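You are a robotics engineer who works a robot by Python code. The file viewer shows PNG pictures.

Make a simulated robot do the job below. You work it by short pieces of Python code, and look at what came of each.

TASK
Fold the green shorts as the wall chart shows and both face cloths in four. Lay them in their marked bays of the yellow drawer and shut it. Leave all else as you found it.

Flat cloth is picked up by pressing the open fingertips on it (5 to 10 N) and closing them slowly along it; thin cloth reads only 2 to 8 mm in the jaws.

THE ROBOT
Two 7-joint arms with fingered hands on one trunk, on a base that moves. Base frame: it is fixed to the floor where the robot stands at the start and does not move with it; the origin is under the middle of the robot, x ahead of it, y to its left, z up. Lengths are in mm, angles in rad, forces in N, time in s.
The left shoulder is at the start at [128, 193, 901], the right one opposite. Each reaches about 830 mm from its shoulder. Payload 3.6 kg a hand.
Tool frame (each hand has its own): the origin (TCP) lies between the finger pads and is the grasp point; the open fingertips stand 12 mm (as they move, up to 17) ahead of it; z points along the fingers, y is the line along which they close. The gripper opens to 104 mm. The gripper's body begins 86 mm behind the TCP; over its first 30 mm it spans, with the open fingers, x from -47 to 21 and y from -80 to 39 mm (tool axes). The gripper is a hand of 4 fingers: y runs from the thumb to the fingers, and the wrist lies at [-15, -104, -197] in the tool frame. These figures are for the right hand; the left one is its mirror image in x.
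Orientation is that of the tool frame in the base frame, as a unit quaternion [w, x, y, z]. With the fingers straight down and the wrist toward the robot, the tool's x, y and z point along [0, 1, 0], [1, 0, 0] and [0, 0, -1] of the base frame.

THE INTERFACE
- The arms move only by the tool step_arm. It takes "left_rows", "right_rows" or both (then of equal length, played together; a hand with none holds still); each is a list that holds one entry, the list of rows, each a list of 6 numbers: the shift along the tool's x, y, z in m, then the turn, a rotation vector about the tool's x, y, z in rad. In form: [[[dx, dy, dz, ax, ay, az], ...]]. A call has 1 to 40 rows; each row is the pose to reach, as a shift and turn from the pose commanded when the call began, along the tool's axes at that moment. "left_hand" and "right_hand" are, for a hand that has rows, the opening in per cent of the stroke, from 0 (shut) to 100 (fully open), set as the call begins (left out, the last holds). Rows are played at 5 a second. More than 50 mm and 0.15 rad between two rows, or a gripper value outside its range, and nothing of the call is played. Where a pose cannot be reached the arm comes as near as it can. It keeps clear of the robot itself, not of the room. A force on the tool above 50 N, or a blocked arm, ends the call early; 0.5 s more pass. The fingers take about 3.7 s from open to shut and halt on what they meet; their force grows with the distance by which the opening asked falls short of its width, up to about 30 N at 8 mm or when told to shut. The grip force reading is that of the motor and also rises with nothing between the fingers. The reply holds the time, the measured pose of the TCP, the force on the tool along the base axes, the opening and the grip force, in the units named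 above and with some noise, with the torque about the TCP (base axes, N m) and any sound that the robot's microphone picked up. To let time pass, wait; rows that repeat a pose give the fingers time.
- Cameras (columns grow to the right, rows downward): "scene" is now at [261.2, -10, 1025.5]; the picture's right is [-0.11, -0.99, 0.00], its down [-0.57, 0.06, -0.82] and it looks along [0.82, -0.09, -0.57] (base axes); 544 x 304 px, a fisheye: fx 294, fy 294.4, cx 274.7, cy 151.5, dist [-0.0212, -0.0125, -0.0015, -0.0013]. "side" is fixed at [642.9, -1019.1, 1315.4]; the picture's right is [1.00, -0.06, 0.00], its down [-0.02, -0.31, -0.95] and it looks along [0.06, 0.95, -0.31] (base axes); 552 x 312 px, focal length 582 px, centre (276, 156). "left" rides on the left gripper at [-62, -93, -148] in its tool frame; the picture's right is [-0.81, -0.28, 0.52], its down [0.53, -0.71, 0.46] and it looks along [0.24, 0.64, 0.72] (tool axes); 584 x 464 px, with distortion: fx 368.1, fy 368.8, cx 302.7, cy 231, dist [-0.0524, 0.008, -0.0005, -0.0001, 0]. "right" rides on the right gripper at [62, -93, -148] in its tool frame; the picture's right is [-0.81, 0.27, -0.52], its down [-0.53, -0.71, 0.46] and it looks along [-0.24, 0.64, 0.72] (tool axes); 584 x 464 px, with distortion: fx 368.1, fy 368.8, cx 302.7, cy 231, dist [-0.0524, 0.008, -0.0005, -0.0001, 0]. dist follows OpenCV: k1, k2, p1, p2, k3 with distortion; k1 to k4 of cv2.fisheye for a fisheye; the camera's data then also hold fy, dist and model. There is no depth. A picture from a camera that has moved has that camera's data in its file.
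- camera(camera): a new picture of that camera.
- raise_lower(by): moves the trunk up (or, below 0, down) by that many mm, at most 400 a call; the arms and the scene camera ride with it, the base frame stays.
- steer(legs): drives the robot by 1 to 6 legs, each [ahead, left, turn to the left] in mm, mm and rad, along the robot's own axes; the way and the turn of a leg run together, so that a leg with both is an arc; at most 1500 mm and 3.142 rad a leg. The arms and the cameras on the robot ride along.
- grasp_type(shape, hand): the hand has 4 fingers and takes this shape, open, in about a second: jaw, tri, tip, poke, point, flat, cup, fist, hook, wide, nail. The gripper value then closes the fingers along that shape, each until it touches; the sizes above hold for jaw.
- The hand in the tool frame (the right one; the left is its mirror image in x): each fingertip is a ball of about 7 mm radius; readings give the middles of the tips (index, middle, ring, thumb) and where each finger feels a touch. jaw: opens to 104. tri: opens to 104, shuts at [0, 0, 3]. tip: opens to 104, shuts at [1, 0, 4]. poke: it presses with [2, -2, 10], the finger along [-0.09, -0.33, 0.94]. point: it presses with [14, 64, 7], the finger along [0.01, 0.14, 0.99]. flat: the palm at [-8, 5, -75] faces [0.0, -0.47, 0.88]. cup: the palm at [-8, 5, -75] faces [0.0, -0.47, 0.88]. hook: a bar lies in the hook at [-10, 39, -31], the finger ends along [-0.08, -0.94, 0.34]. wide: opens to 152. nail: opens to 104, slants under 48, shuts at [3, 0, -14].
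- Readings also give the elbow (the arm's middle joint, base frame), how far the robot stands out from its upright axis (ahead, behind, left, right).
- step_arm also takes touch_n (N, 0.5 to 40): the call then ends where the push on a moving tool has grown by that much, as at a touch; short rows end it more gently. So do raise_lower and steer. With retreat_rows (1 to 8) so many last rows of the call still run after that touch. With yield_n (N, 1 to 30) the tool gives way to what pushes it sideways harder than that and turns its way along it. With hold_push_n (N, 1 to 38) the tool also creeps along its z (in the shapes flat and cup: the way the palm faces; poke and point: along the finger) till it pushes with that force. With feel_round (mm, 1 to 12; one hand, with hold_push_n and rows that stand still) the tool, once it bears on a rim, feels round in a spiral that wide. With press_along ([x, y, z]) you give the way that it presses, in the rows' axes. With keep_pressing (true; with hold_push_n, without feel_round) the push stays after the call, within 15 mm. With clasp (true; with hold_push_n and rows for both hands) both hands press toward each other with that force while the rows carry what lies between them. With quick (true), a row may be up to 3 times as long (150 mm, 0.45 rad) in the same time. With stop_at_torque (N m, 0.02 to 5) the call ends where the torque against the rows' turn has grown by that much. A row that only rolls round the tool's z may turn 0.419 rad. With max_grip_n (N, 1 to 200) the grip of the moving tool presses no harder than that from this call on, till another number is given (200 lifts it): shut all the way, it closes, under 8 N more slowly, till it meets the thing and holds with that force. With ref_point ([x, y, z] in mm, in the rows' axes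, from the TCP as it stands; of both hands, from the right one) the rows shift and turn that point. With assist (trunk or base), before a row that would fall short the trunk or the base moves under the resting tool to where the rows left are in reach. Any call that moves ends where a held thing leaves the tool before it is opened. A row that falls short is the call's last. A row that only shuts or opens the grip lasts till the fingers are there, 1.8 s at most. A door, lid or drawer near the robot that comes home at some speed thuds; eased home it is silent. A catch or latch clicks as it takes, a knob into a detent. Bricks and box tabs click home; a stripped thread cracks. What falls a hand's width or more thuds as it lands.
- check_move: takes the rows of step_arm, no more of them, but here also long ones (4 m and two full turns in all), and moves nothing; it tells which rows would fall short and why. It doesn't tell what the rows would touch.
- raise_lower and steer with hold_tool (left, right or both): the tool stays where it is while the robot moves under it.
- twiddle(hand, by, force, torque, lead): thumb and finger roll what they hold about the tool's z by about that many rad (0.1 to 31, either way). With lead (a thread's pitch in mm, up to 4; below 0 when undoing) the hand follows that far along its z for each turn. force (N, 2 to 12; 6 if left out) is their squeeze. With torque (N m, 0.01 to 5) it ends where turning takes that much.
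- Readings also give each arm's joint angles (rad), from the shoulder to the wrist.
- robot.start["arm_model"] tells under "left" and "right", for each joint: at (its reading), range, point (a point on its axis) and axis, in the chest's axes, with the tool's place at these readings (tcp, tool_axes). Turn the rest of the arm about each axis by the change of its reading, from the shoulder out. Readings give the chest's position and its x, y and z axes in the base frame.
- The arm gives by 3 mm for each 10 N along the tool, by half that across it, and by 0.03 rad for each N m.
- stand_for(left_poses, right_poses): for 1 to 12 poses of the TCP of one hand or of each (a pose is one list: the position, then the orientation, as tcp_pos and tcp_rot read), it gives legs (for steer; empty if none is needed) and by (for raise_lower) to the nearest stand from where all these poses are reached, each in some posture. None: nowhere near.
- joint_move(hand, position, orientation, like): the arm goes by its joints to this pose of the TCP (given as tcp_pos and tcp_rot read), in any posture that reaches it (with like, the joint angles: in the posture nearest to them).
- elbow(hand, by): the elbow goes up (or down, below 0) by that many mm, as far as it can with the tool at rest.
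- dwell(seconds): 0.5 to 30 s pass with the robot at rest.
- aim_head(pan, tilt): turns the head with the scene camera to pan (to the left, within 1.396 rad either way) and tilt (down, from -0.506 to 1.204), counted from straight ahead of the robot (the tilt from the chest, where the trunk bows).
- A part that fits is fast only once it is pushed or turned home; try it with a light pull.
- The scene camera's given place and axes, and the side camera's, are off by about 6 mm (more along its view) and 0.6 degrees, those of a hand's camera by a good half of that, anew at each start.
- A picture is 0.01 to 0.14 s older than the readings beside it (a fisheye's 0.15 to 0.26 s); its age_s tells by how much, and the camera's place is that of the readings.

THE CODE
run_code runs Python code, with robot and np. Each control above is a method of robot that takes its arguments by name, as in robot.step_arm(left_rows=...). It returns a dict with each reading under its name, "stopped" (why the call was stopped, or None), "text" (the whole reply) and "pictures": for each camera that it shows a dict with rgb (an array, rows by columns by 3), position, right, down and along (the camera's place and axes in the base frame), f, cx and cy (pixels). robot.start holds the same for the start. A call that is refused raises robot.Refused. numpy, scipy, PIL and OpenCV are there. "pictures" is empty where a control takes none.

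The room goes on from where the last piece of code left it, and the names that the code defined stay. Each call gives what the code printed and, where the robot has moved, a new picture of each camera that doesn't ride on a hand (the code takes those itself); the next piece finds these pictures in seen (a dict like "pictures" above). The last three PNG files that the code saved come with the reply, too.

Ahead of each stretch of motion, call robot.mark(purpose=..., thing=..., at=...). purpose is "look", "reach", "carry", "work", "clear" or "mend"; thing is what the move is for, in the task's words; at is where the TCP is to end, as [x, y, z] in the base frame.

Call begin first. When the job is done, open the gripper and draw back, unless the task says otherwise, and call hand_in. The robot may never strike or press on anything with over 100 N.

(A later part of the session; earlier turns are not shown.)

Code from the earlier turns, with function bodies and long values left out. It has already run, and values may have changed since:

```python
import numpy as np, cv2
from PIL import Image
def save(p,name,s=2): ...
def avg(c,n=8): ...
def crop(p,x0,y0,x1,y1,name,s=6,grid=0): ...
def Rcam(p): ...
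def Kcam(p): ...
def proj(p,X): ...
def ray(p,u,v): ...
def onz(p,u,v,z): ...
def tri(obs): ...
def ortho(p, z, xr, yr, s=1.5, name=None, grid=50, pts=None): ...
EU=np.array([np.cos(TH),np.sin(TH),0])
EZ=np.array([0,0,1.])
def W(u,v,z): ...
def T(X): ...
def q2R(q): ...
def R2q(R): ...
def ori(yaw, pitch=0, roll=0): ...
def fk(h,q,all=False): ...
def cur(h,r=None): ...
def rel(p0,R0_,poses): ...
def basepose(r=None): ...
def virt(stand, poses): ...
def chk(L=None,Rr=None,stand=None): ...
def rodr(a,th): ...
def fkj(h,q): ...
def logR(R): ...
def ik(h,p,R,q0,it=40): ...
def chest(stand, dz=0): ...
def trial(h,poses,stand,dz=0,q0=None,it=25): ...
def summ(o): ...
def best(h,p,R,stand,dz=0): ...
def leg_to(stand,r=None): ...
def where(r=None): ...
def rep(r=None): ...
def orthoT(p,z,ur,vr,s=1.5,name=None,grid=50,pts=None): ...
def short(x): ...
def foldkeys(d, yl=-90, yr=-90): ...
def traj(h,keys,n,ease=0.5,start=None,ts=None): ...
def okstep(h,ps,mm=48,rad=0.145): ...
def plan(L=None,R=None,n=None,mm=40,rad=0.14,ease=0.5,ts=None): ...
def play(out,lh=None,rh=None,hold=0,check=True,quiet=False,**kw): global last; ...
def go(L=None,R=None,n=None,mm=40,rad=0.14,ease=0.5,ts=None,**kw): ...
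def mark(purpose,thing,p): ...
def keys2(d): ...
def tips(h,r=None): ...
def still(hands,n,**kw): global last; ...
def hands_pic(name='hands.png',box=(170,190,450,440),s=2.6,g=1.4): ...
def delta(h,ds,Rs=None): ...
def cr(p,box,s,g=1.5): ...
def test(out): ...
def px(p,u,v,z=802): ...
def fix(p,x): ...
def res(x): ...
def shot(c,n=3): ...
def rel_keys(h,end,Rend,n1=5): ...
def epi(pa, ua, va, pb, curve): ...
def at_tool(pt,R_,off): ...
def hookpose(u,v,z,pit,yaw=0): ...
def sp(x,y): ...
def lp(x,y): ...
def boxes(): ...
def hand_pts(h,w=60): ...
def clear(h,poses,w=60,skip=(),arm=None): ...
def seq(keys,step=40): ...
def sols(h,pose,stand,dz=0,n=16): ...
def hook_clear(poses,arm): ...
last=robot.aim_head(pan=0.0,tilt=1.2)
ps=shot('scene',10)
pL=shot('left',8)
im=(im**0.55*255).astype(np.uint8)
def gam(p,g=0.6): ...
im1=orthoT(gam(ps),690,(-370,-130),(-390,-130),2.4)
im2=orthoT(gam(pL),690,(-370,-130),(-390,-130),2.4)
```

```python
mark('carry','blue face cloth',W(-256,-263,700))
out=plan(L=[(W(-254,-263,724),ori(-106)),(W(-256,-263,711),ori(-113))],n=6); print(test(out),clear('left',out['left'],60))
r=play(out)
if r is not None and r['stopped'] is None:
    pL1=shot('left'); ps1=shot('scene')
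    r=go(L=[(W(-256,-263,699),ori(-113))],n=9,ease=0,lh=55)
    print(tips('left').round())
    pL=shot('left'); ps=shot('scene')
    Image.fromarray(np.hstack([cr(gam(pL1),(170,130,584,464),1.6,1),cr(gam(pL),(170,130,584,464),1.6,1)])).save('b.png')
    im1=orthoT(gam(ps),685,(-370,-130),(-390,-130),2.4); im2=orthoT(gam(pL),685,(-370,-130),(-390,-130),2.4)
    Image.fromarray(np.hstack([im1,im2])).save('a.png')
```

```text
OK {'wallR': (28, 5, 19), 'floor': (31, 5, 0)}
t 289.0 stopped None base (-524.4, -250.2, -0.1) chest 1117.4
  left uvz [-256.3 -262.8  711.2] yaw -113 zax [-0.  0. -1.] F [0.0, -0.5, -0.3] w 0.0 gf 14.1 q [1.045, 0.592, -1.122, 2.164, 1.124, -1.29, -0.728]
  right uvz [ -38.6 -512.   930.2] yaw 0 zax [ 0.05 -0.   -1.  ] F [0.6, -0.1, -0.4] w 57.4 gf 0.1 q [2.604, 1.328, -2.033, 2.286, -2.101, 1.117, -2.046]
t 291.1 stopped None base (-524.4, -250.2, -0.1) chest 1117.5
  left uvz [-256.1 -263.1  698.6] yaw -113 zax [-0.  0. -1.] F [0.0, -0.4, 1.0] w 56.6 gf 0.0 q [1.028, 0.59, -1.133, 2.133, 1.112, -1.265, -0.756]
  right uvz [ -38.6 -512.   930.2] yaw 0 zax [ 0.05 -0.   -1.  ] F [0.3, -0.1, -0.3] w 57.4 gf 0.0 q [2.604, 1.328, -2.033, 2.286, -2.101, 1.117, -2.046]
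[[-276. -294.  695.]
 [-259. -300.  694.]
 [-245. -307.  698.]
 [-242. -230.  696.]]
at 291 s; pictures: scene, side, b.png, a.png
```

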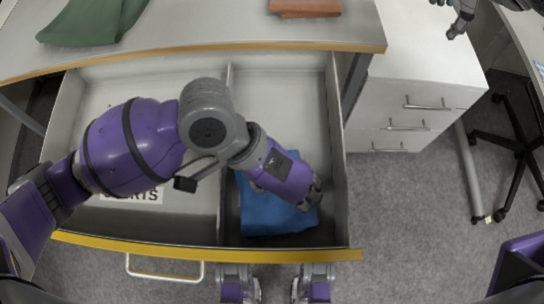

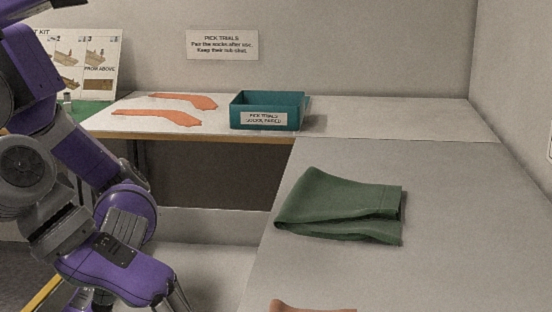

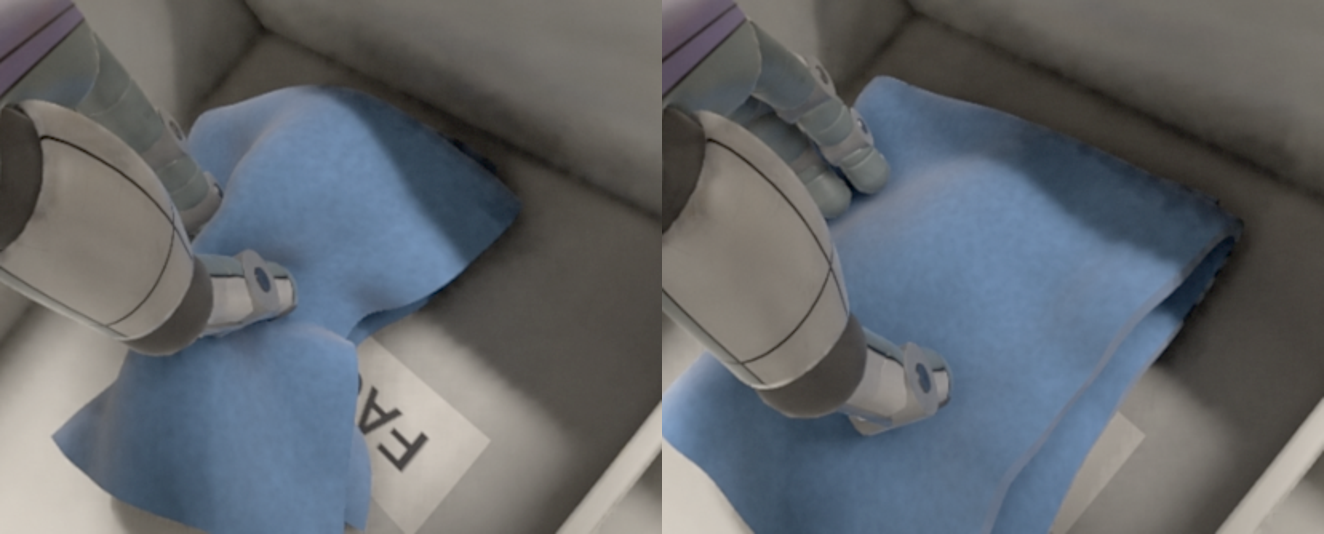

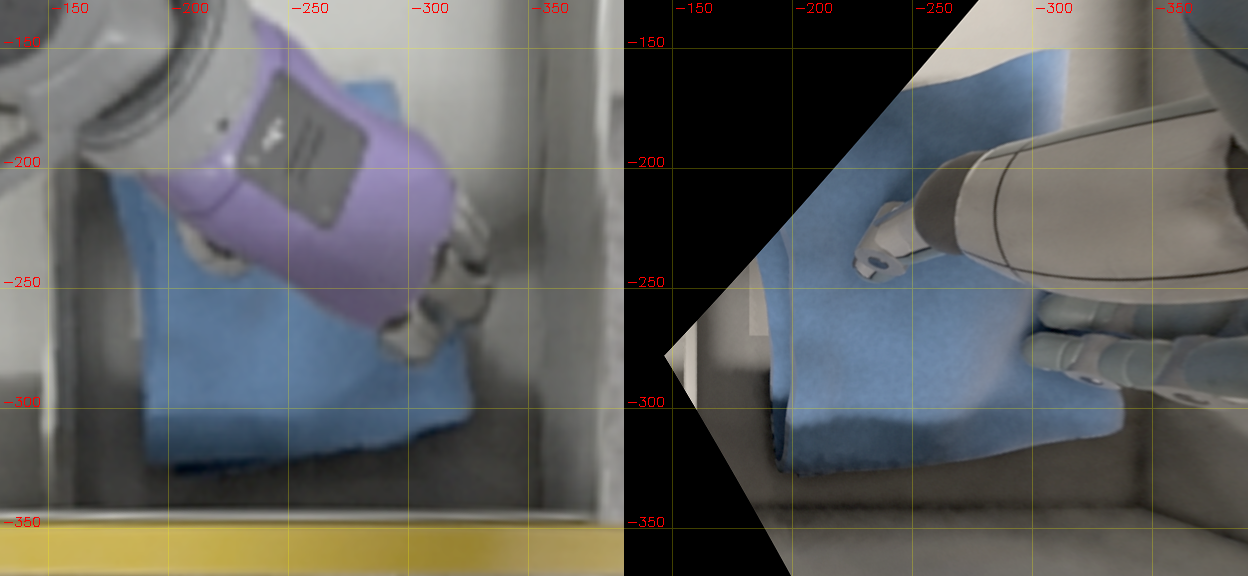

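```python
keys=[(W(-254,-263,745),ori(-113)),(W(-200,-268,820),ori(-108)),(W(-60,-285,872),ori(-98)),(W(105,-300,868),ori(-90))]
out=plan(L=keys,mm=40); o=trial('left',out['left'],where()); print(len(out['left']),test(out),summ(o)); print(clear('left',out['left'],62,arm=o))
mark('reach','orange face cloth',W(128,-305,822))
r=play(out,lh=60)
pL=shot('left'); ps=shot('scene'); pR=shot('right')
im1=orthoT(pL,820,(0,260),(-430,-170),2.4); im2=orthoT(pR,820,(0,260),(-430,-170),2.4)
Image.fromarray(np.hstack([im1,im2])).save('a.png')
orthoT(gam(ps,0.75),688,(-370,50),(-390,-110),2.2,'b.png')
```

```text
16 OK 0.33 0.29 0.25 0.24 0.28 0.33 0.42 0.54 0.67 0.73 0.73 0.73 0.70 0.63 0.57 0.50
{'wallR': (28, 0, 19), 'floor': (36, 0, 11)}
t 294.8 stopped None base (-524.4, -250.2, -0.1) chest 1117.5
  left uvz [ 104.2 -298.5  869.7] yaw -90 zax [ 0. -0. -1.] F [-0.2, -0.2, 0.1] w 61.2 gf 0.1 q [1.822, 0.024, -0.84, 0.737, 1.374, -1.436, -1.038]
  right uvz [ -38.7 -512.   930.2] yaw 0 zax [ 0.05 -0.   -1.  ] F [0.2, -0.1, -0.2] w 57.4 gf 0.1 q [2.604, 1.328, -2.033, 2.286, -2.101, 1.117, -2.046]
at 295 s; pictures: scene, side, a.png, b.png
```

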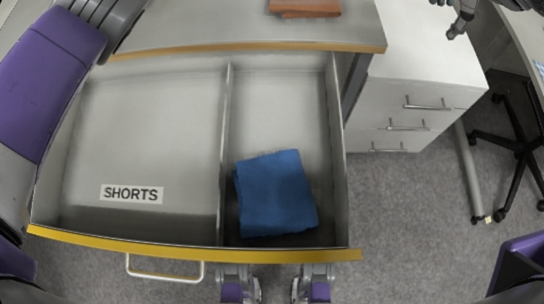

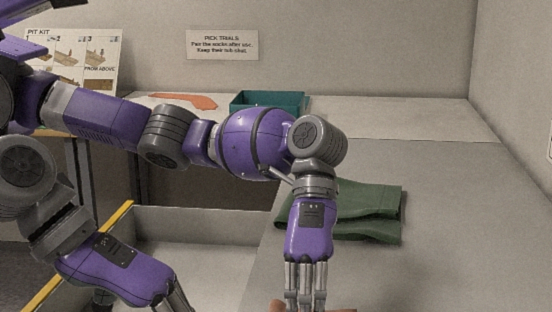

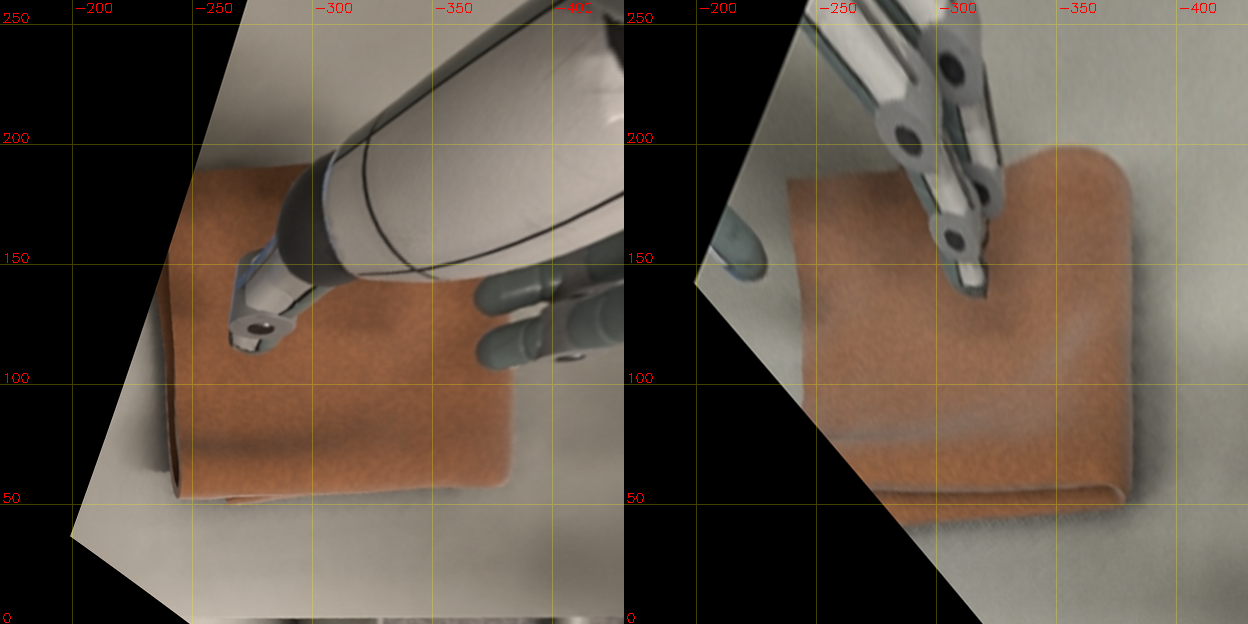

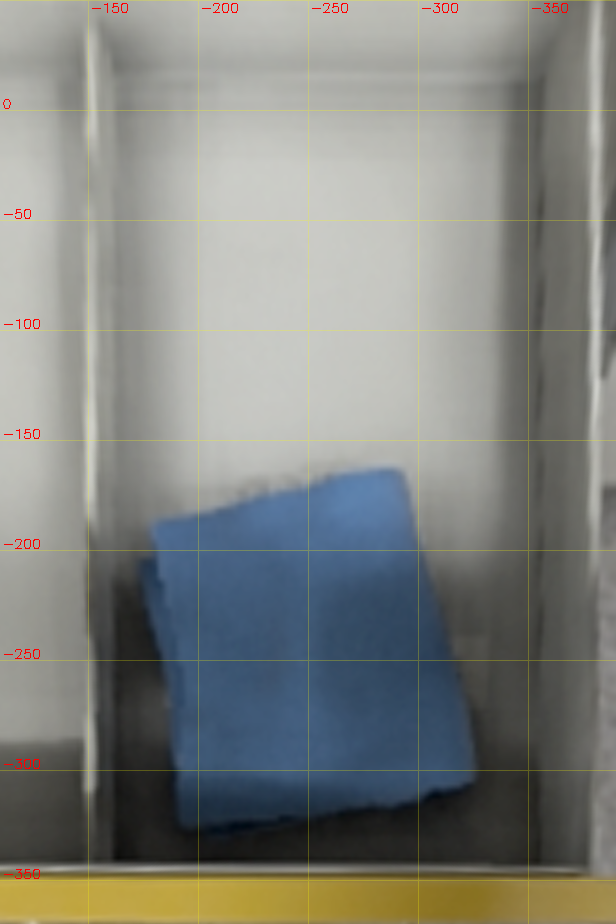

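```python
mark('reach','orange face cloth',W(121,-310,820))
r=go(L=[(W(117,-307,848),ori(-89)),(W(121,-310,825),ori(-88))],n=6,lh=60)
if r is not None and r['stopped'] is None:
    still(['left'],6,hold_push_n=7); print(tips('left').round())
    pL1=shot('left')
    if last['stopped'] is None and last['left_ft_force'][2]>4.5:
        still(['left'],12,hold_push_n=7,left_hand=0,max_grip_n=12); print(tips('left').round())
    pL=shot('left'); pR=shot('right')
    Image.fromarray(np.hstack([cr(pL1,(170,130,584,464),1.6,1.3),cr(pL,(170,130,584,464),1.6,1.3)])).save('b.png')
    Image.fromarray(cr(pR,(0,0,300,240),3.5,1.1)).save('a.png')
```

```text
t 296.6 stopped None base (-524.4, -250.2, -0.1) chest 1117.3
  left uvz [ 121.5 -309.9  826.1] yaw -88 zax [ 0. -0. -1.] F [-0.7, 0.1, 1.9] w 60.9 gf 0.1 q [1.895, -0.115, -0.965, 0.339, 1.51, -1.295, -1.246]
  right uvz [ -38.7 -511.8  930.3] yaw 0 zax [ 0.05 -0.   -1.  ] F [0.4, 0.3, -0.9] w 57.4 gf 0.1 q [2.606, 1.328, -2.032, 2.286, -2.101, 1.117, -2.047]
t 298.3 stopped None base (-524.4, -250.2, -0.1) chest 1117.3
  left uvz [ 121.9 -310.3  823. ] yaw -88 zax [ 0. -0. -1.] F [-0.2, -0.6, 4.6] w 48.6 gf 6.2 q [1.895, -0.124, -0.962, 0.316, 1.51, -1.288, -1.264]
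  right uvz [ -38.9 -512.1  930.3] yaw 0 zax [ 0.05 -0.   -1.  ] F [0.4, 0.5, -0.8] w 57.4 gf 0.1 q [2.606, 1.328, -2.032, 2.286, -2.1, 1.117, -2.047]
[[ 117. -341.  819.]
 [ 134. -343.  820.]
 [ 151. -342.  823.]
 [ 120. -284.  821.]]
t 301.4 stopped None base (-524.4, -250.2, -0.1) chest 1117.3
  left uvz [ 121.9 -311.3  823. ] yaw -88 zax [ 0.   -0.01 -1.  ] F [0.5, -1.9, 7.8] w 15.3 gf 12.4 q [1.901, -0.133, -0.958, 0.295, 1.511, -1.286, -1.276]
  right uvz [ -39.1 -512.1  930.5] yaw 0 zax [ 0.05 -0.   -1.  ] F [0.1, 0.2, -0.7] w 57.4 gf 0.0 q [2.606, 1.328, -2.032, 2.286, -2.1, 1.117, -2.047]
[[ 116. -325.  819.]
 [ 133. -325.  819.]
 [ 150. -320.  822.]
 [ 120. -295.  820.]]
at 301 s; pictures: scene, side, b.png, a.png
```

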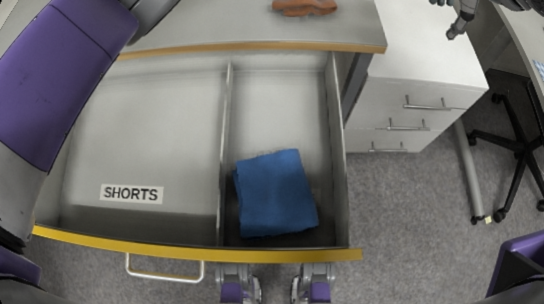

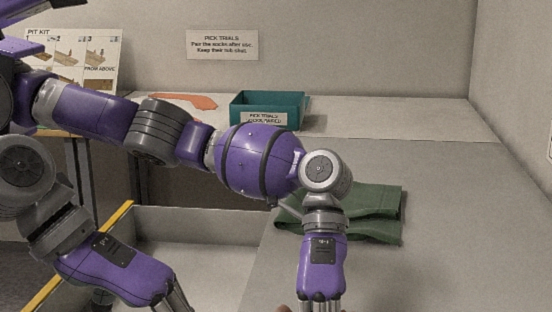

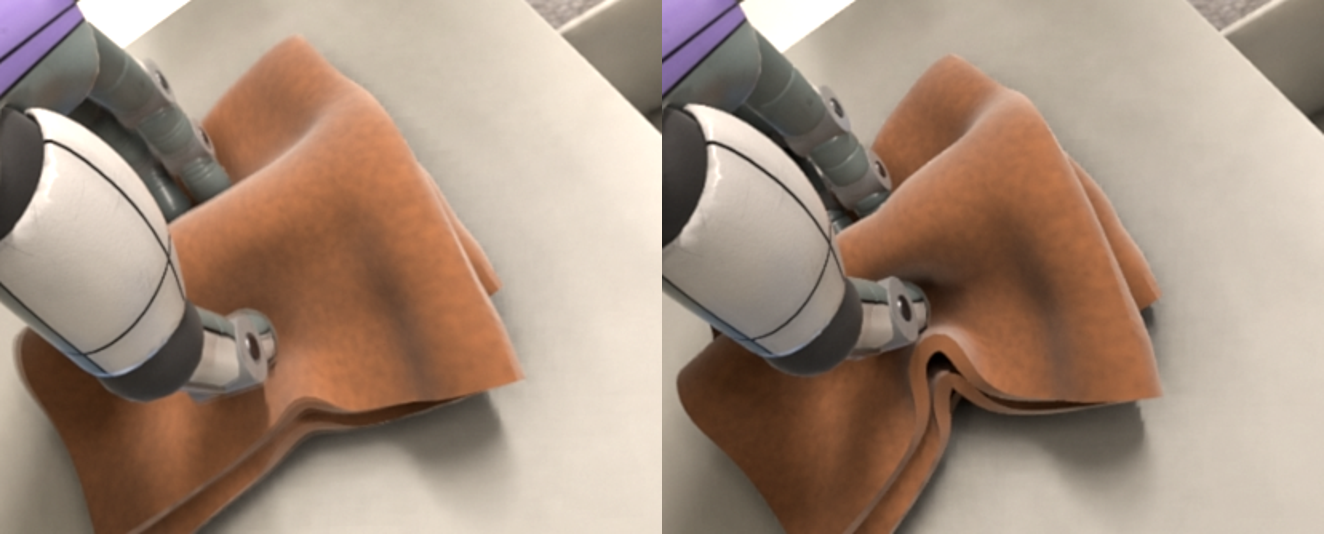

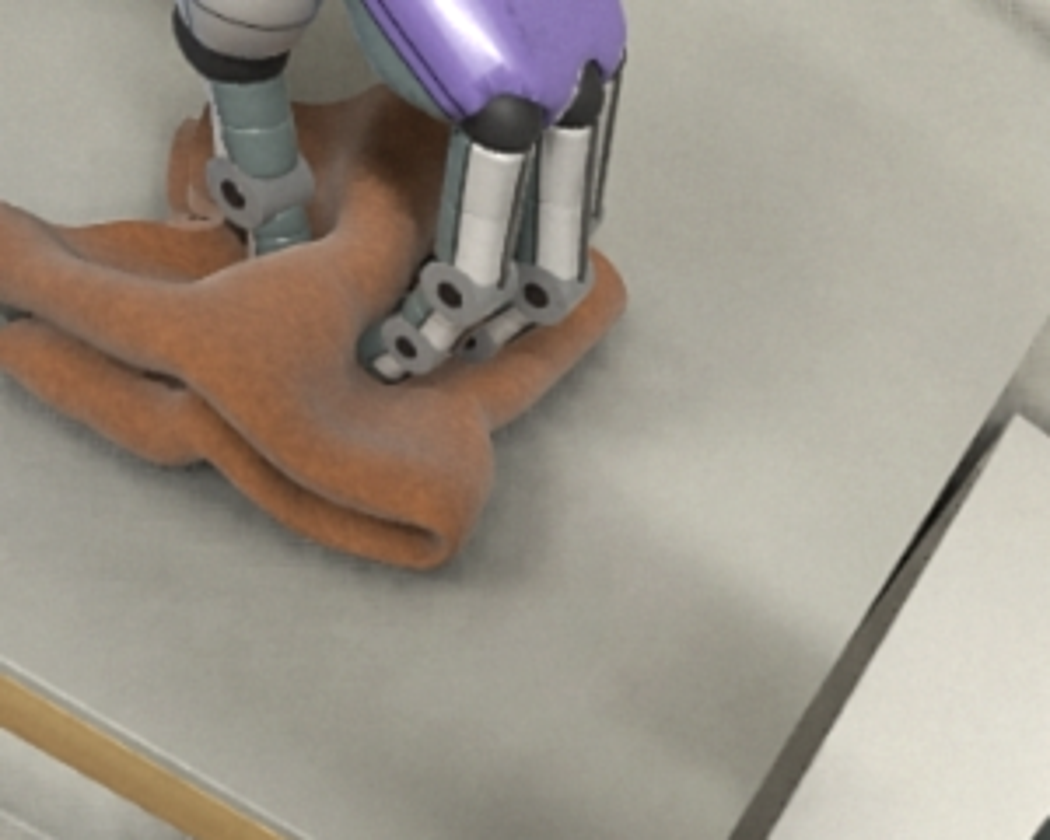

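```python
mark('carry','orange face cloth',W(-72,-263,700))
p,R_=cur('left')
r=go(L=[(p+30*EZ-2*EU,R_),(W(92,-300,882),ori(-92))],n=7)
print(tips('left').round())
pL=shot('left'); pR=shot('right')
Image.fromarray(cr(pL,(170,130,584,464),2.4,1.3)).save('b.png')
Image.fromarray(cr(pR,(0,0,300,240),3.5,1.1)).save('a.png')
```

```text
t 303.2 stopped None base (-524.4, -250.2, -0.1) chest 1117.2
  left uvz [  91.3 -299.1  878.4] yaw -92 zax [-0.    0.01 -1.  ] F [0.1, -0.2, -0.8] w 11.4 gf 11.6 q [1.894, 0.112, -1.096, 0.838, 1.62, -1.363, -0.988]
  right uvz [ -38.6 -511.9  930.3] yaw 0 zax [ 0.05 -0.   -1.  ] F [0.2, 0.2, 0.0] w 57.4 gf 0.2 q [2.606, 1.33, -2.032, 2.286, -2.1, 1.117, -2.047]
[[  85. -313.  874.]
 [ 102. -311.  874.]
 [ 119. -307.  878.]
 [  89. -283.  876.]]
at 304 s; pictures: scene, side, b.png, a.png
```

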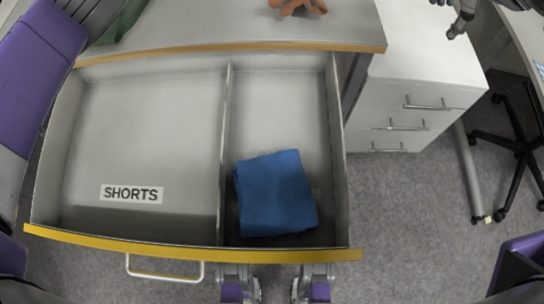

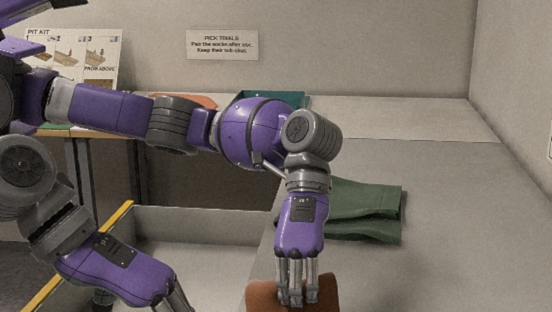

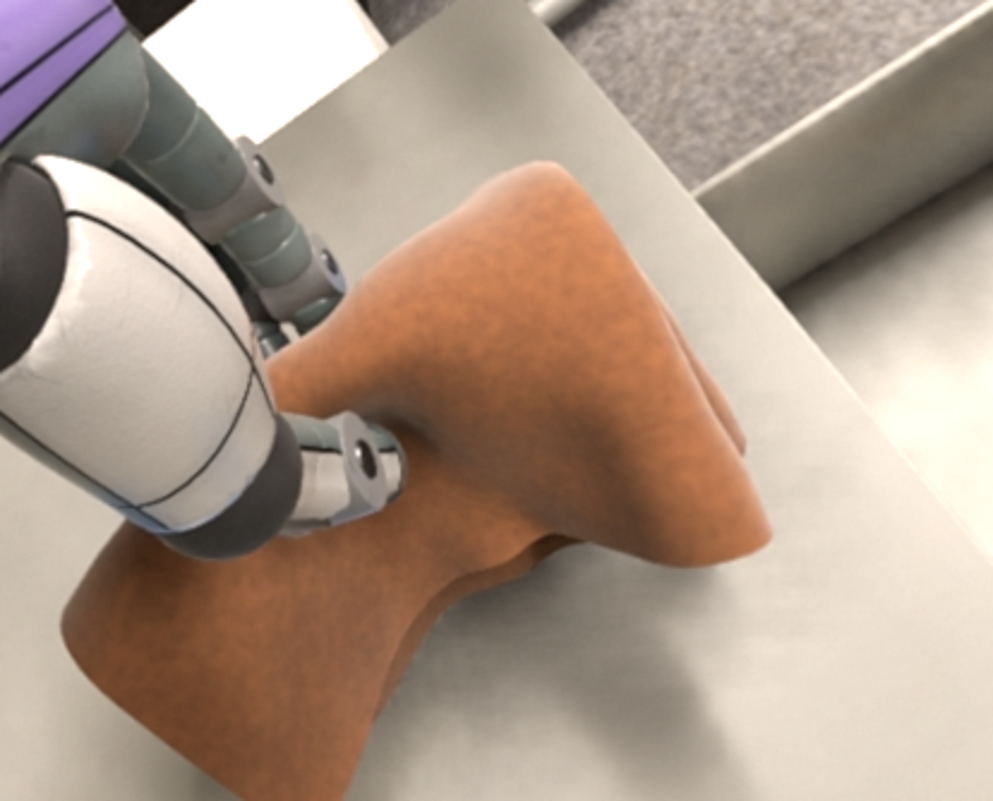

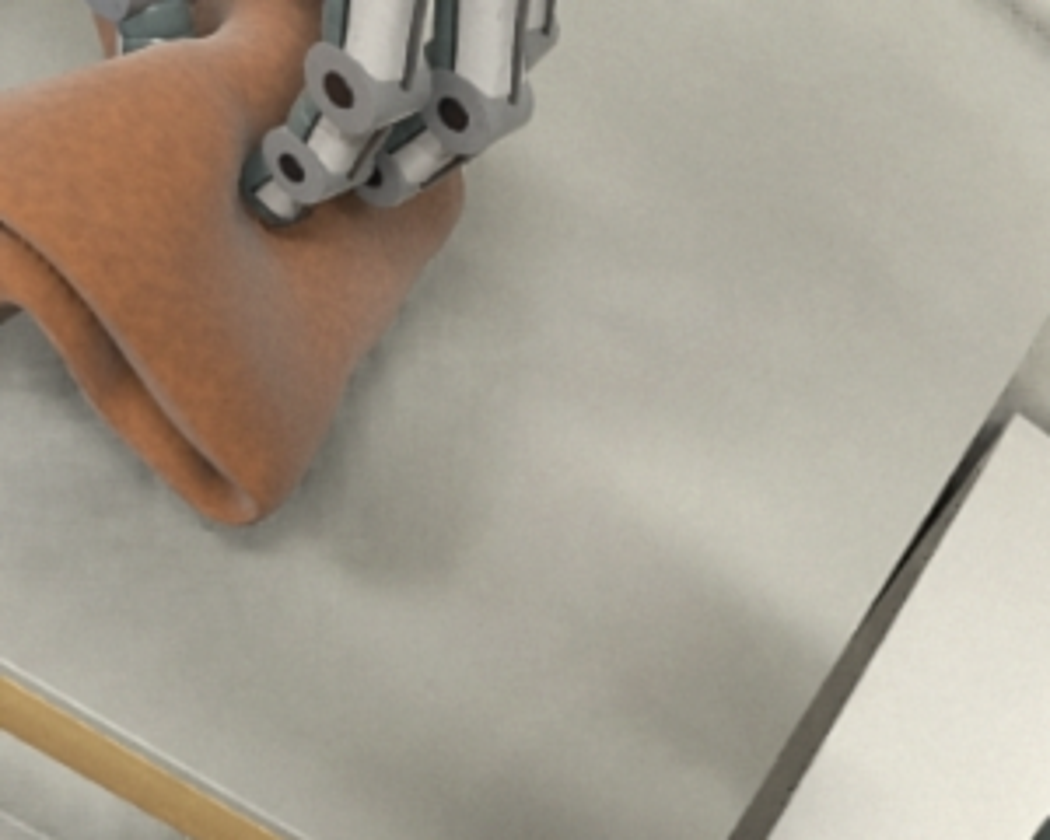

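```python
keys=[(W(-30,-282,886),ori(-94)),(W(-100,-268,850),ori(-96)),(W(-108,-264,775),ori(-97)),(W(-82,-263,730),ori(-98))]
out=plan(L=keys,n=16,ease=0.7); o=trial('left',out['left'],where()); print(test(out),summ(o),clear('left',out['left'],20,arm=o))
r=play(out)
print(tips('left').round())
pL=shot('left'); ps=shot('scene')
im1=orthoT(gam(ps,0.8),690,(-230,40),(-390,-130),2.4); im2=orthoT(gam(pL,0.8),690,(-230,40),(-390,-130),2.4)
Image.fromarray(np.hstack([im1,im2])).save('a.png'); save(gam(pL,0.8),'b.png',1.8)
```

```text
OK 0.57 0.62 0.67 0.72 0.74 0.77 0.79 0.66 0.58 0.57 0.58 0.61 0.65 0.71 0.77 0.81 {'table': (39, 15, 4), 'wallR': (42, 15, 19)}
t 307.3 stopped None base (-524.4, -250.2, -0.1) chest 1116.9
  left uvz [ -82.1 -262.9  729.3] yaw -98 zax [-0.  0. -1.] F [0.1, 0.0, -0.2] w 11.4 gf 11.8 q [1.477, 0.536, -1.262, 1.688, 1.44, -1.079, -0.759]
  right uvz [ -38.5 -512.   930.2] yaw 0 zax [ 0.05 -0.   -1.  ] F [-0.1, 0.2, -0.2] w 57.4 gf 0.2 q [2.606, 1.328, -2.032, 2.286, -2.1, 1.119, -2.047]
[[ -90. -276.  725.]
 [ -74. -276.  726.]
 [ -56. -274.  729.]
 [ -83. -246.  727.]]
at 308 s; pictures: scene, side, a.png, b.png
```

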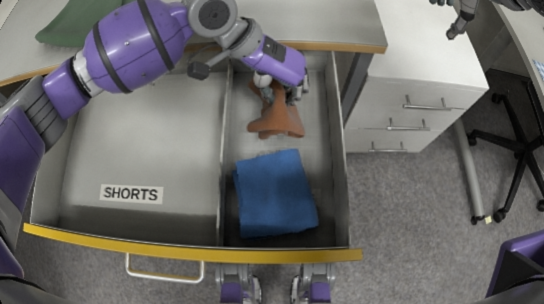

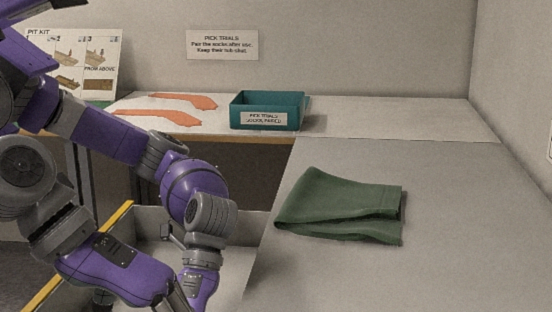

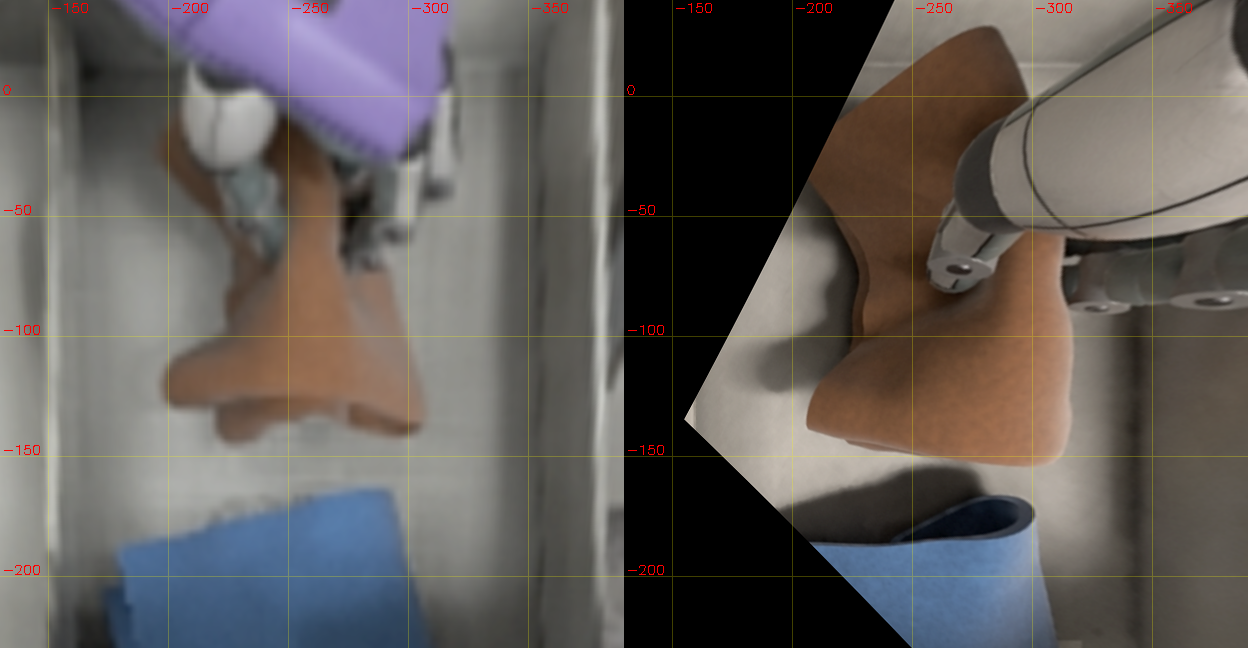

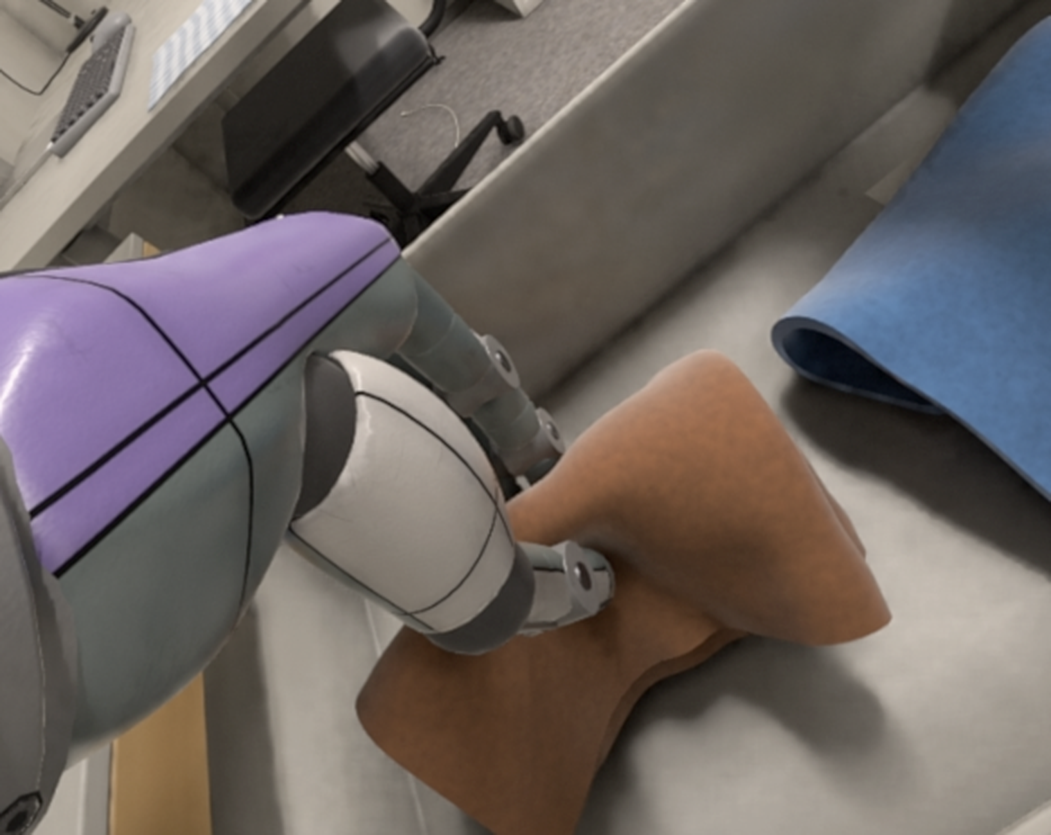

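```python
mark('carry','orange face cloth',W(-80,-260,698))
r=go(L=[(W(-80,-262,711),ori(-96))],n=4)
if r is not None and r['stopped'] is None:
    r=go(L=[(W(-80,-260,697),ori(-96))],n=10,ease=0,lh=64)
    print(tips('left').round())
    pL=shot('left'); ps=shot('scene')
    im1=orthoT(gam(ps,0.8),688,(-230,40),(-390,-130),2.4); im2=orthoT(gam(pL,0.8),688,(-230,40),(-390,-130),2.4)
    Image.fromarray(np.hstack([im1,im2])).save('a.png'); save(gam(pL,0.8),'b.png',1.8)
```

```text
t 308.8 stopped None base (-524.4, -250.2, -0.1) chest 1116.9
  left uvz [ -79.9 -262.5  711.7] yaw -96 zax [ 0.   -0.01 -1.  ] F [0.1, -0.4, 0.4] w 11.4 gf 12.5 q [1.443, 0.532, -1.264, 1.658, 1.412, -1.035, -0.759]
  right uvz [ -38.6 -512.   930.2] yaw 0 zax [ 0.05 -0.   -1.  ] F [0.0, 0.2, -0.3] w 57.4 gf 0.0 q [2.606, 1.33, -2.032, 2.286, -2.1, 1.117, -2.047]
t 311.1 stopped None base (-524.4, -250.2, -0.1) chest 1116.9
  left uvz [ -79.8 -260.1  697.4] yaw -96 zax [-0.  0. -1.] F [0.1, -0.6, 1.3] w 67.9 gf 0.0 q [1.424, 0.525, -1.271, 1.628, 1.403, -1.021, -0.785]
  right uvz [ -38.7 -512.   930.2] yaw 0 zax [ 0.05 -0.   -1.  ] F [0.4, 0.2, 0.1] w 57.4 gf 0.0 q [2.606, 1.33, -2.032, 2.286, -2.1, 1.117, -2.047]
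[[ -89. -300.  693.]
 [ -73. -302.  694.]
 [ -57. -304.  697.]
 [ -76. -218.  694.]]
at 311 s; pictures: scene, side, a.png, b.png
```

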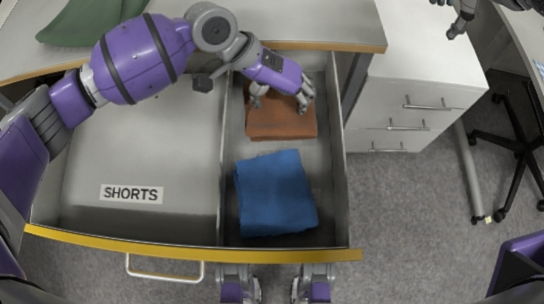

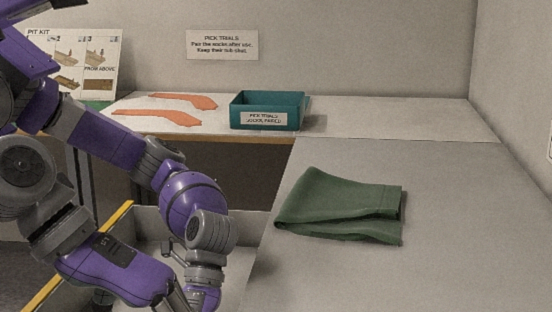

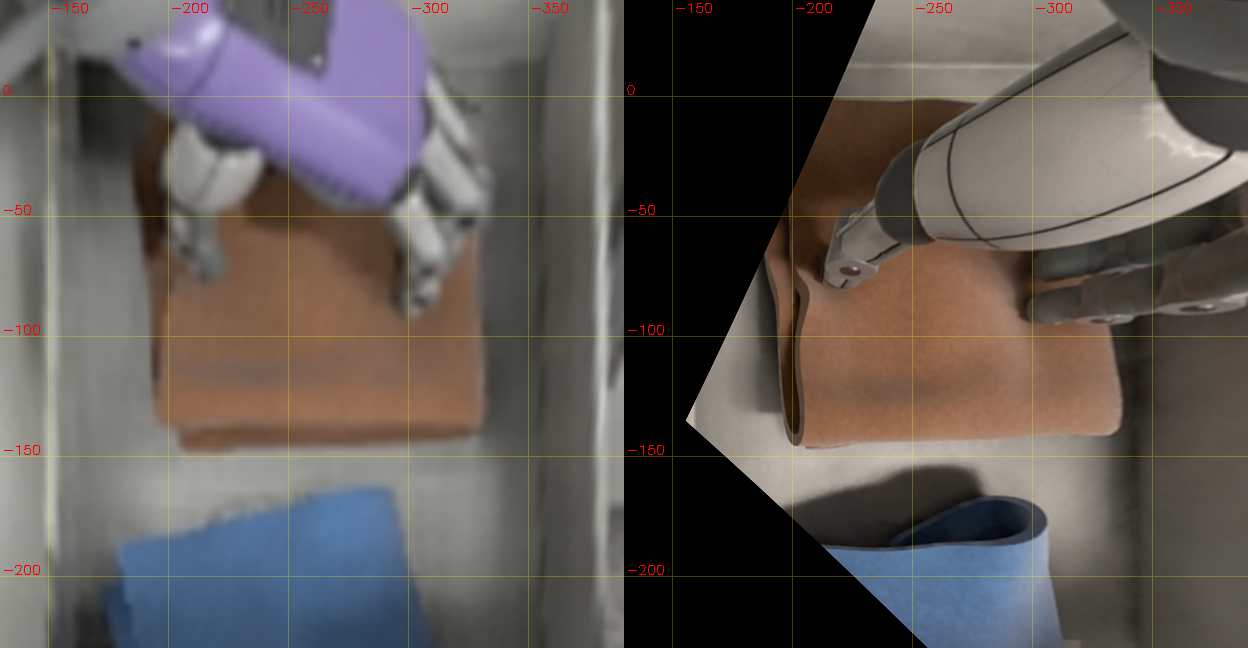

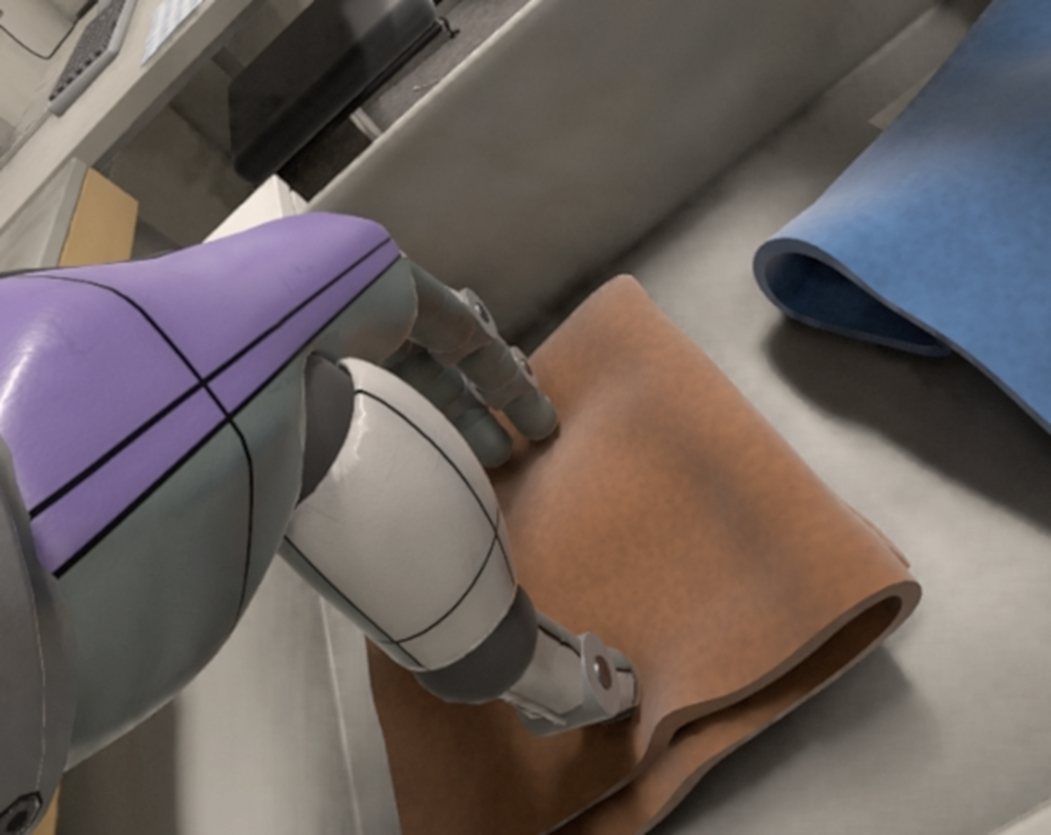

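```python
pL=shot('left',8); ps=shot('scene',8)
Image.fromarray(cr(gam(pL,0.5),(400,0,584,260),4,1)).save('a.png')
Image.fromarray(cr(gam(ps,0.55),(215,135,345,255),8,1)).save('b.png')
```

```text
at 311 s; pictures: a.png, b.png
```

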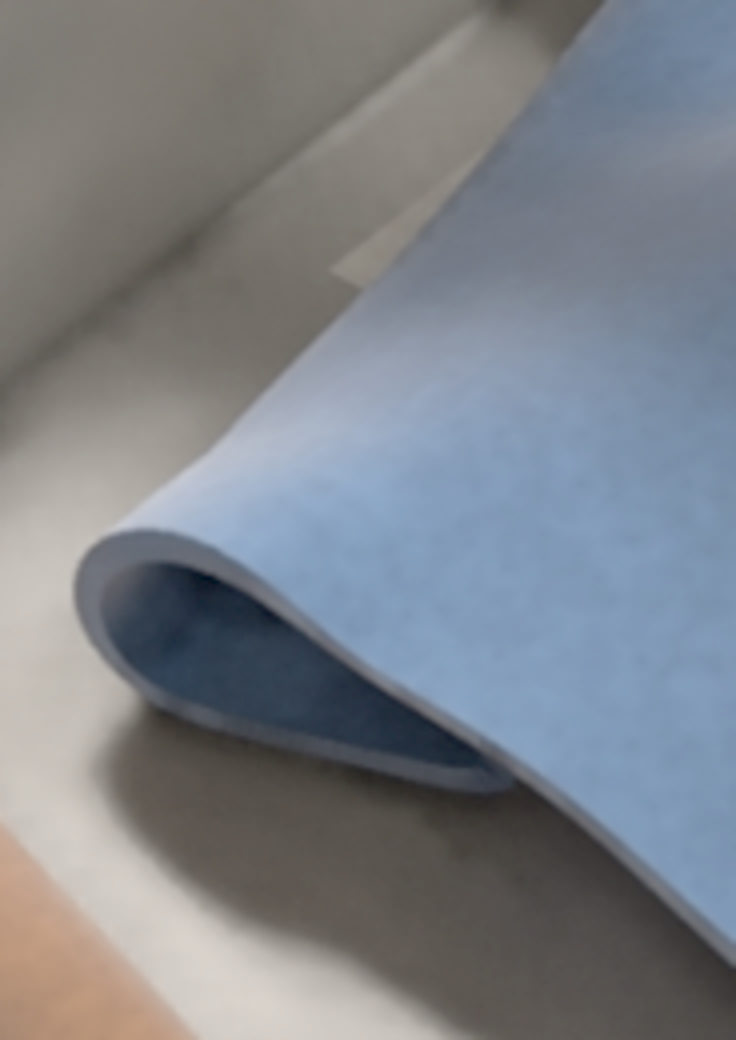

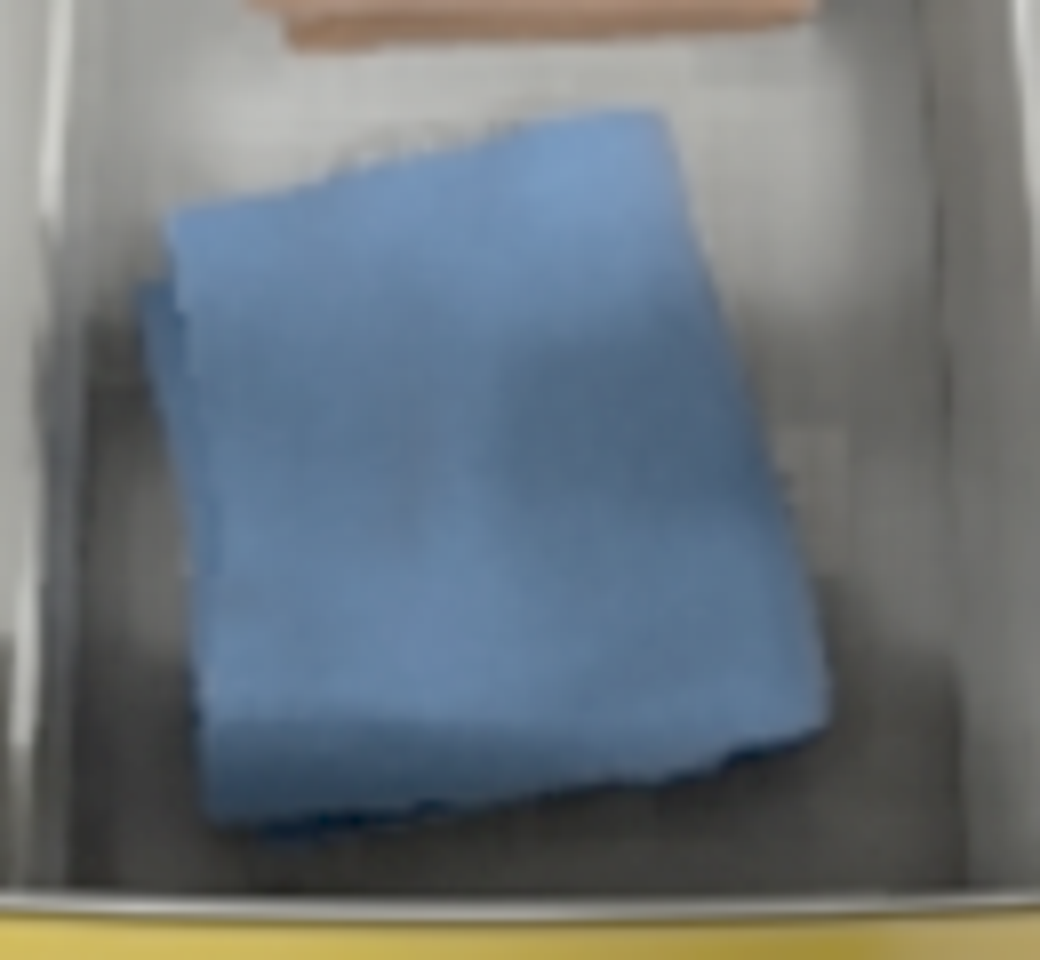

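```python
curve=[(215+170/8,135+215/8),(215+330/8,135+180/8),(215+520/8,135+125/8),(215+660/8,135+108/8)]
for a in [(420,147),(435,133),(460,141),(480,158),(500,172.5),(530,192),(560,219),(583,240)]:
    print(a,epi(pL,a[0],a[1],ps,curve))
for a in [(440,178),(480,190),(510,197),(528,196)]:
    print('bottom',a,T(onz(pL,a[0],a[1],671)).round(),T(onz(pL,a[0],a[1],680)).round())
for nm,a in [('far-left top',(215+170/8,135+215/8)),('far-left low',(215+138/8,135+293/8)),('near-left',(215+205/8,135+822/8)),('near-right',(215+830/8,135+720/8)),('far-right',(215+662/8,135+112/8))]:
    print(nm,T(onz(ps,a[0],a[1],675)).round(),T(onz(ps,a[0],a[1],700)).round())
print(T(pL['position']))
```

```text
(420, 147) (array([-168.4, -290.4,  700.1]), np.float64(0.1))
(435, 133) (array([-174.4, -280.6,  712.4]), np.float64(0.1))
(460, 141) (array([-177.3, -265.5,  715.5]), np.float64(0.2))
(480, 158) (array([-178.3, -255. ,  711.9]), np.float64(0.1))
(500, 172.5) (array([-179.8, -245.7,  708.8]), np.float64(0.3))
(530, 192) (array([-182.5, -233. ,  705.1]), np.float64(0.1))
(560, 219) (array([-184. , -220.1,  698.7]), np.float64(0.3))
(583, 240) (array([-184.9, -210.4,  694.4]), np.float64(0.1))
bottom (440, 178) [-171. -289.  671.] [-169. -282.  680.]
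bottom (480, 190) [-180. -268.  671.] [-178. -262.  680.]
bottom (510, 197) [-187. -254.  671.] [-184. -250.  680.]
bottom (528, 196) [-193. -249.  671.] [-190. -245.  680.]
far-left top [-185. -179.  675.] [-193. -182.  700.]
far-left low [-204. -172.  675.] [-211. -176.  700.]
near-left [-326. -191.  675.] [-328. -194.  700.]
near-right [-304. -329.  675.] [-306. -325.  700.]
far-right [-160. -295.  675.] [-169. -293.  700.]
[-130.8 -162.1  844.8]
at 311 s; pictures: none, as the robot has not moved
```

```python
keys=[(W(-84,-260,732),ori(-96)),(W(-150,-250,752),ori(-91)),(W(-218,-242,735),ori(-86)),(W(-222,-241,698),ori(-85))]
out=plan(L=keys,n=13,ease=0.6); o=trial('left',out['left'],where()); print(test(out),summ(o),clear('left',out['left'],90,arm=o))
mark('work','blue face cloth',W(-221,-254,692))
r=play(out)
if r is not None and r['stopped'] is None:
    still(['left'],5,hold_push_n=5); print(tips('left').round())
    pL=shot('left'); ps=shot('scene')
    im1=orthoT(gam(ps,0.7),685,(-360,-110),(-390,-130),2.4); im2=orthoT(gam(pL,0.7),685,(-360,-110),(-390,-130),2.4)
    Image.fromarray(np.hstack([im1,im2])).save('a.png'); save(gam(pL,0.7),'b.png',1.8)
```

```text
OK 0.85 0.81 0.78 0.71 0.60 0.48 0.39 0.30 0.23 0.22 0.23 0.26 0.29 {'table': (29, 0, 4), 'wallR': (29, 0, 19), 'floor': (18, 12, 0), 'div': (23, 11, 0)}
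t 314.1 stopped None base (-524.4, -250.2, -0.1) chest 1117.4
  left uvz [-221.9 -240.3  697.5] yaw -85 zax [-0.  0. -1.] F [-0.2, -0.3, 1.8] w 66.5 gf 0.0 q [1.182, 0.78, -1.34, 2.217, 0.867, -0.942, -0.166]
  right uvz [ -38.7 -512.   930.3] yaw 0 zax [ 0.05 -0.   -1.  ] F [0.4, 0.3, -0.4] w 57.4 gf 0.1 q [2.606, 1.328, -2.033, 2.286, -2.101, 1.117, -2.047]
t 315.4 stopped None base (-524.4, -250.2, -0.1) chest 1117.4
  left uvz [-221.5 -240.6  695.9] yaw -85 zax [ 0. -0. -1.] F [0.0, 0.1, 4.0] w 68.3 gf 0.0 q [1.176, 0.78, -1.34, 2.211, 0.864, -0.935, -0.168]
  right uvz [ -38.7 -512.   930.3] yaw 0 zax [ 0.05 -0.   -1.  ] F [0.2, 0.1, -0.2] w 57.4 gf 0.1 q [2.604, 1.328, -2.033, 2.286, -2.101, 1.117, -2.046]
[[-225. -281.  691.]
 [-207. -279.  692.]
 [-191. -279.  696.]
 [-225. -200.  692.]]
at 315 s; pictures: scene, side, a.png, b.png
```

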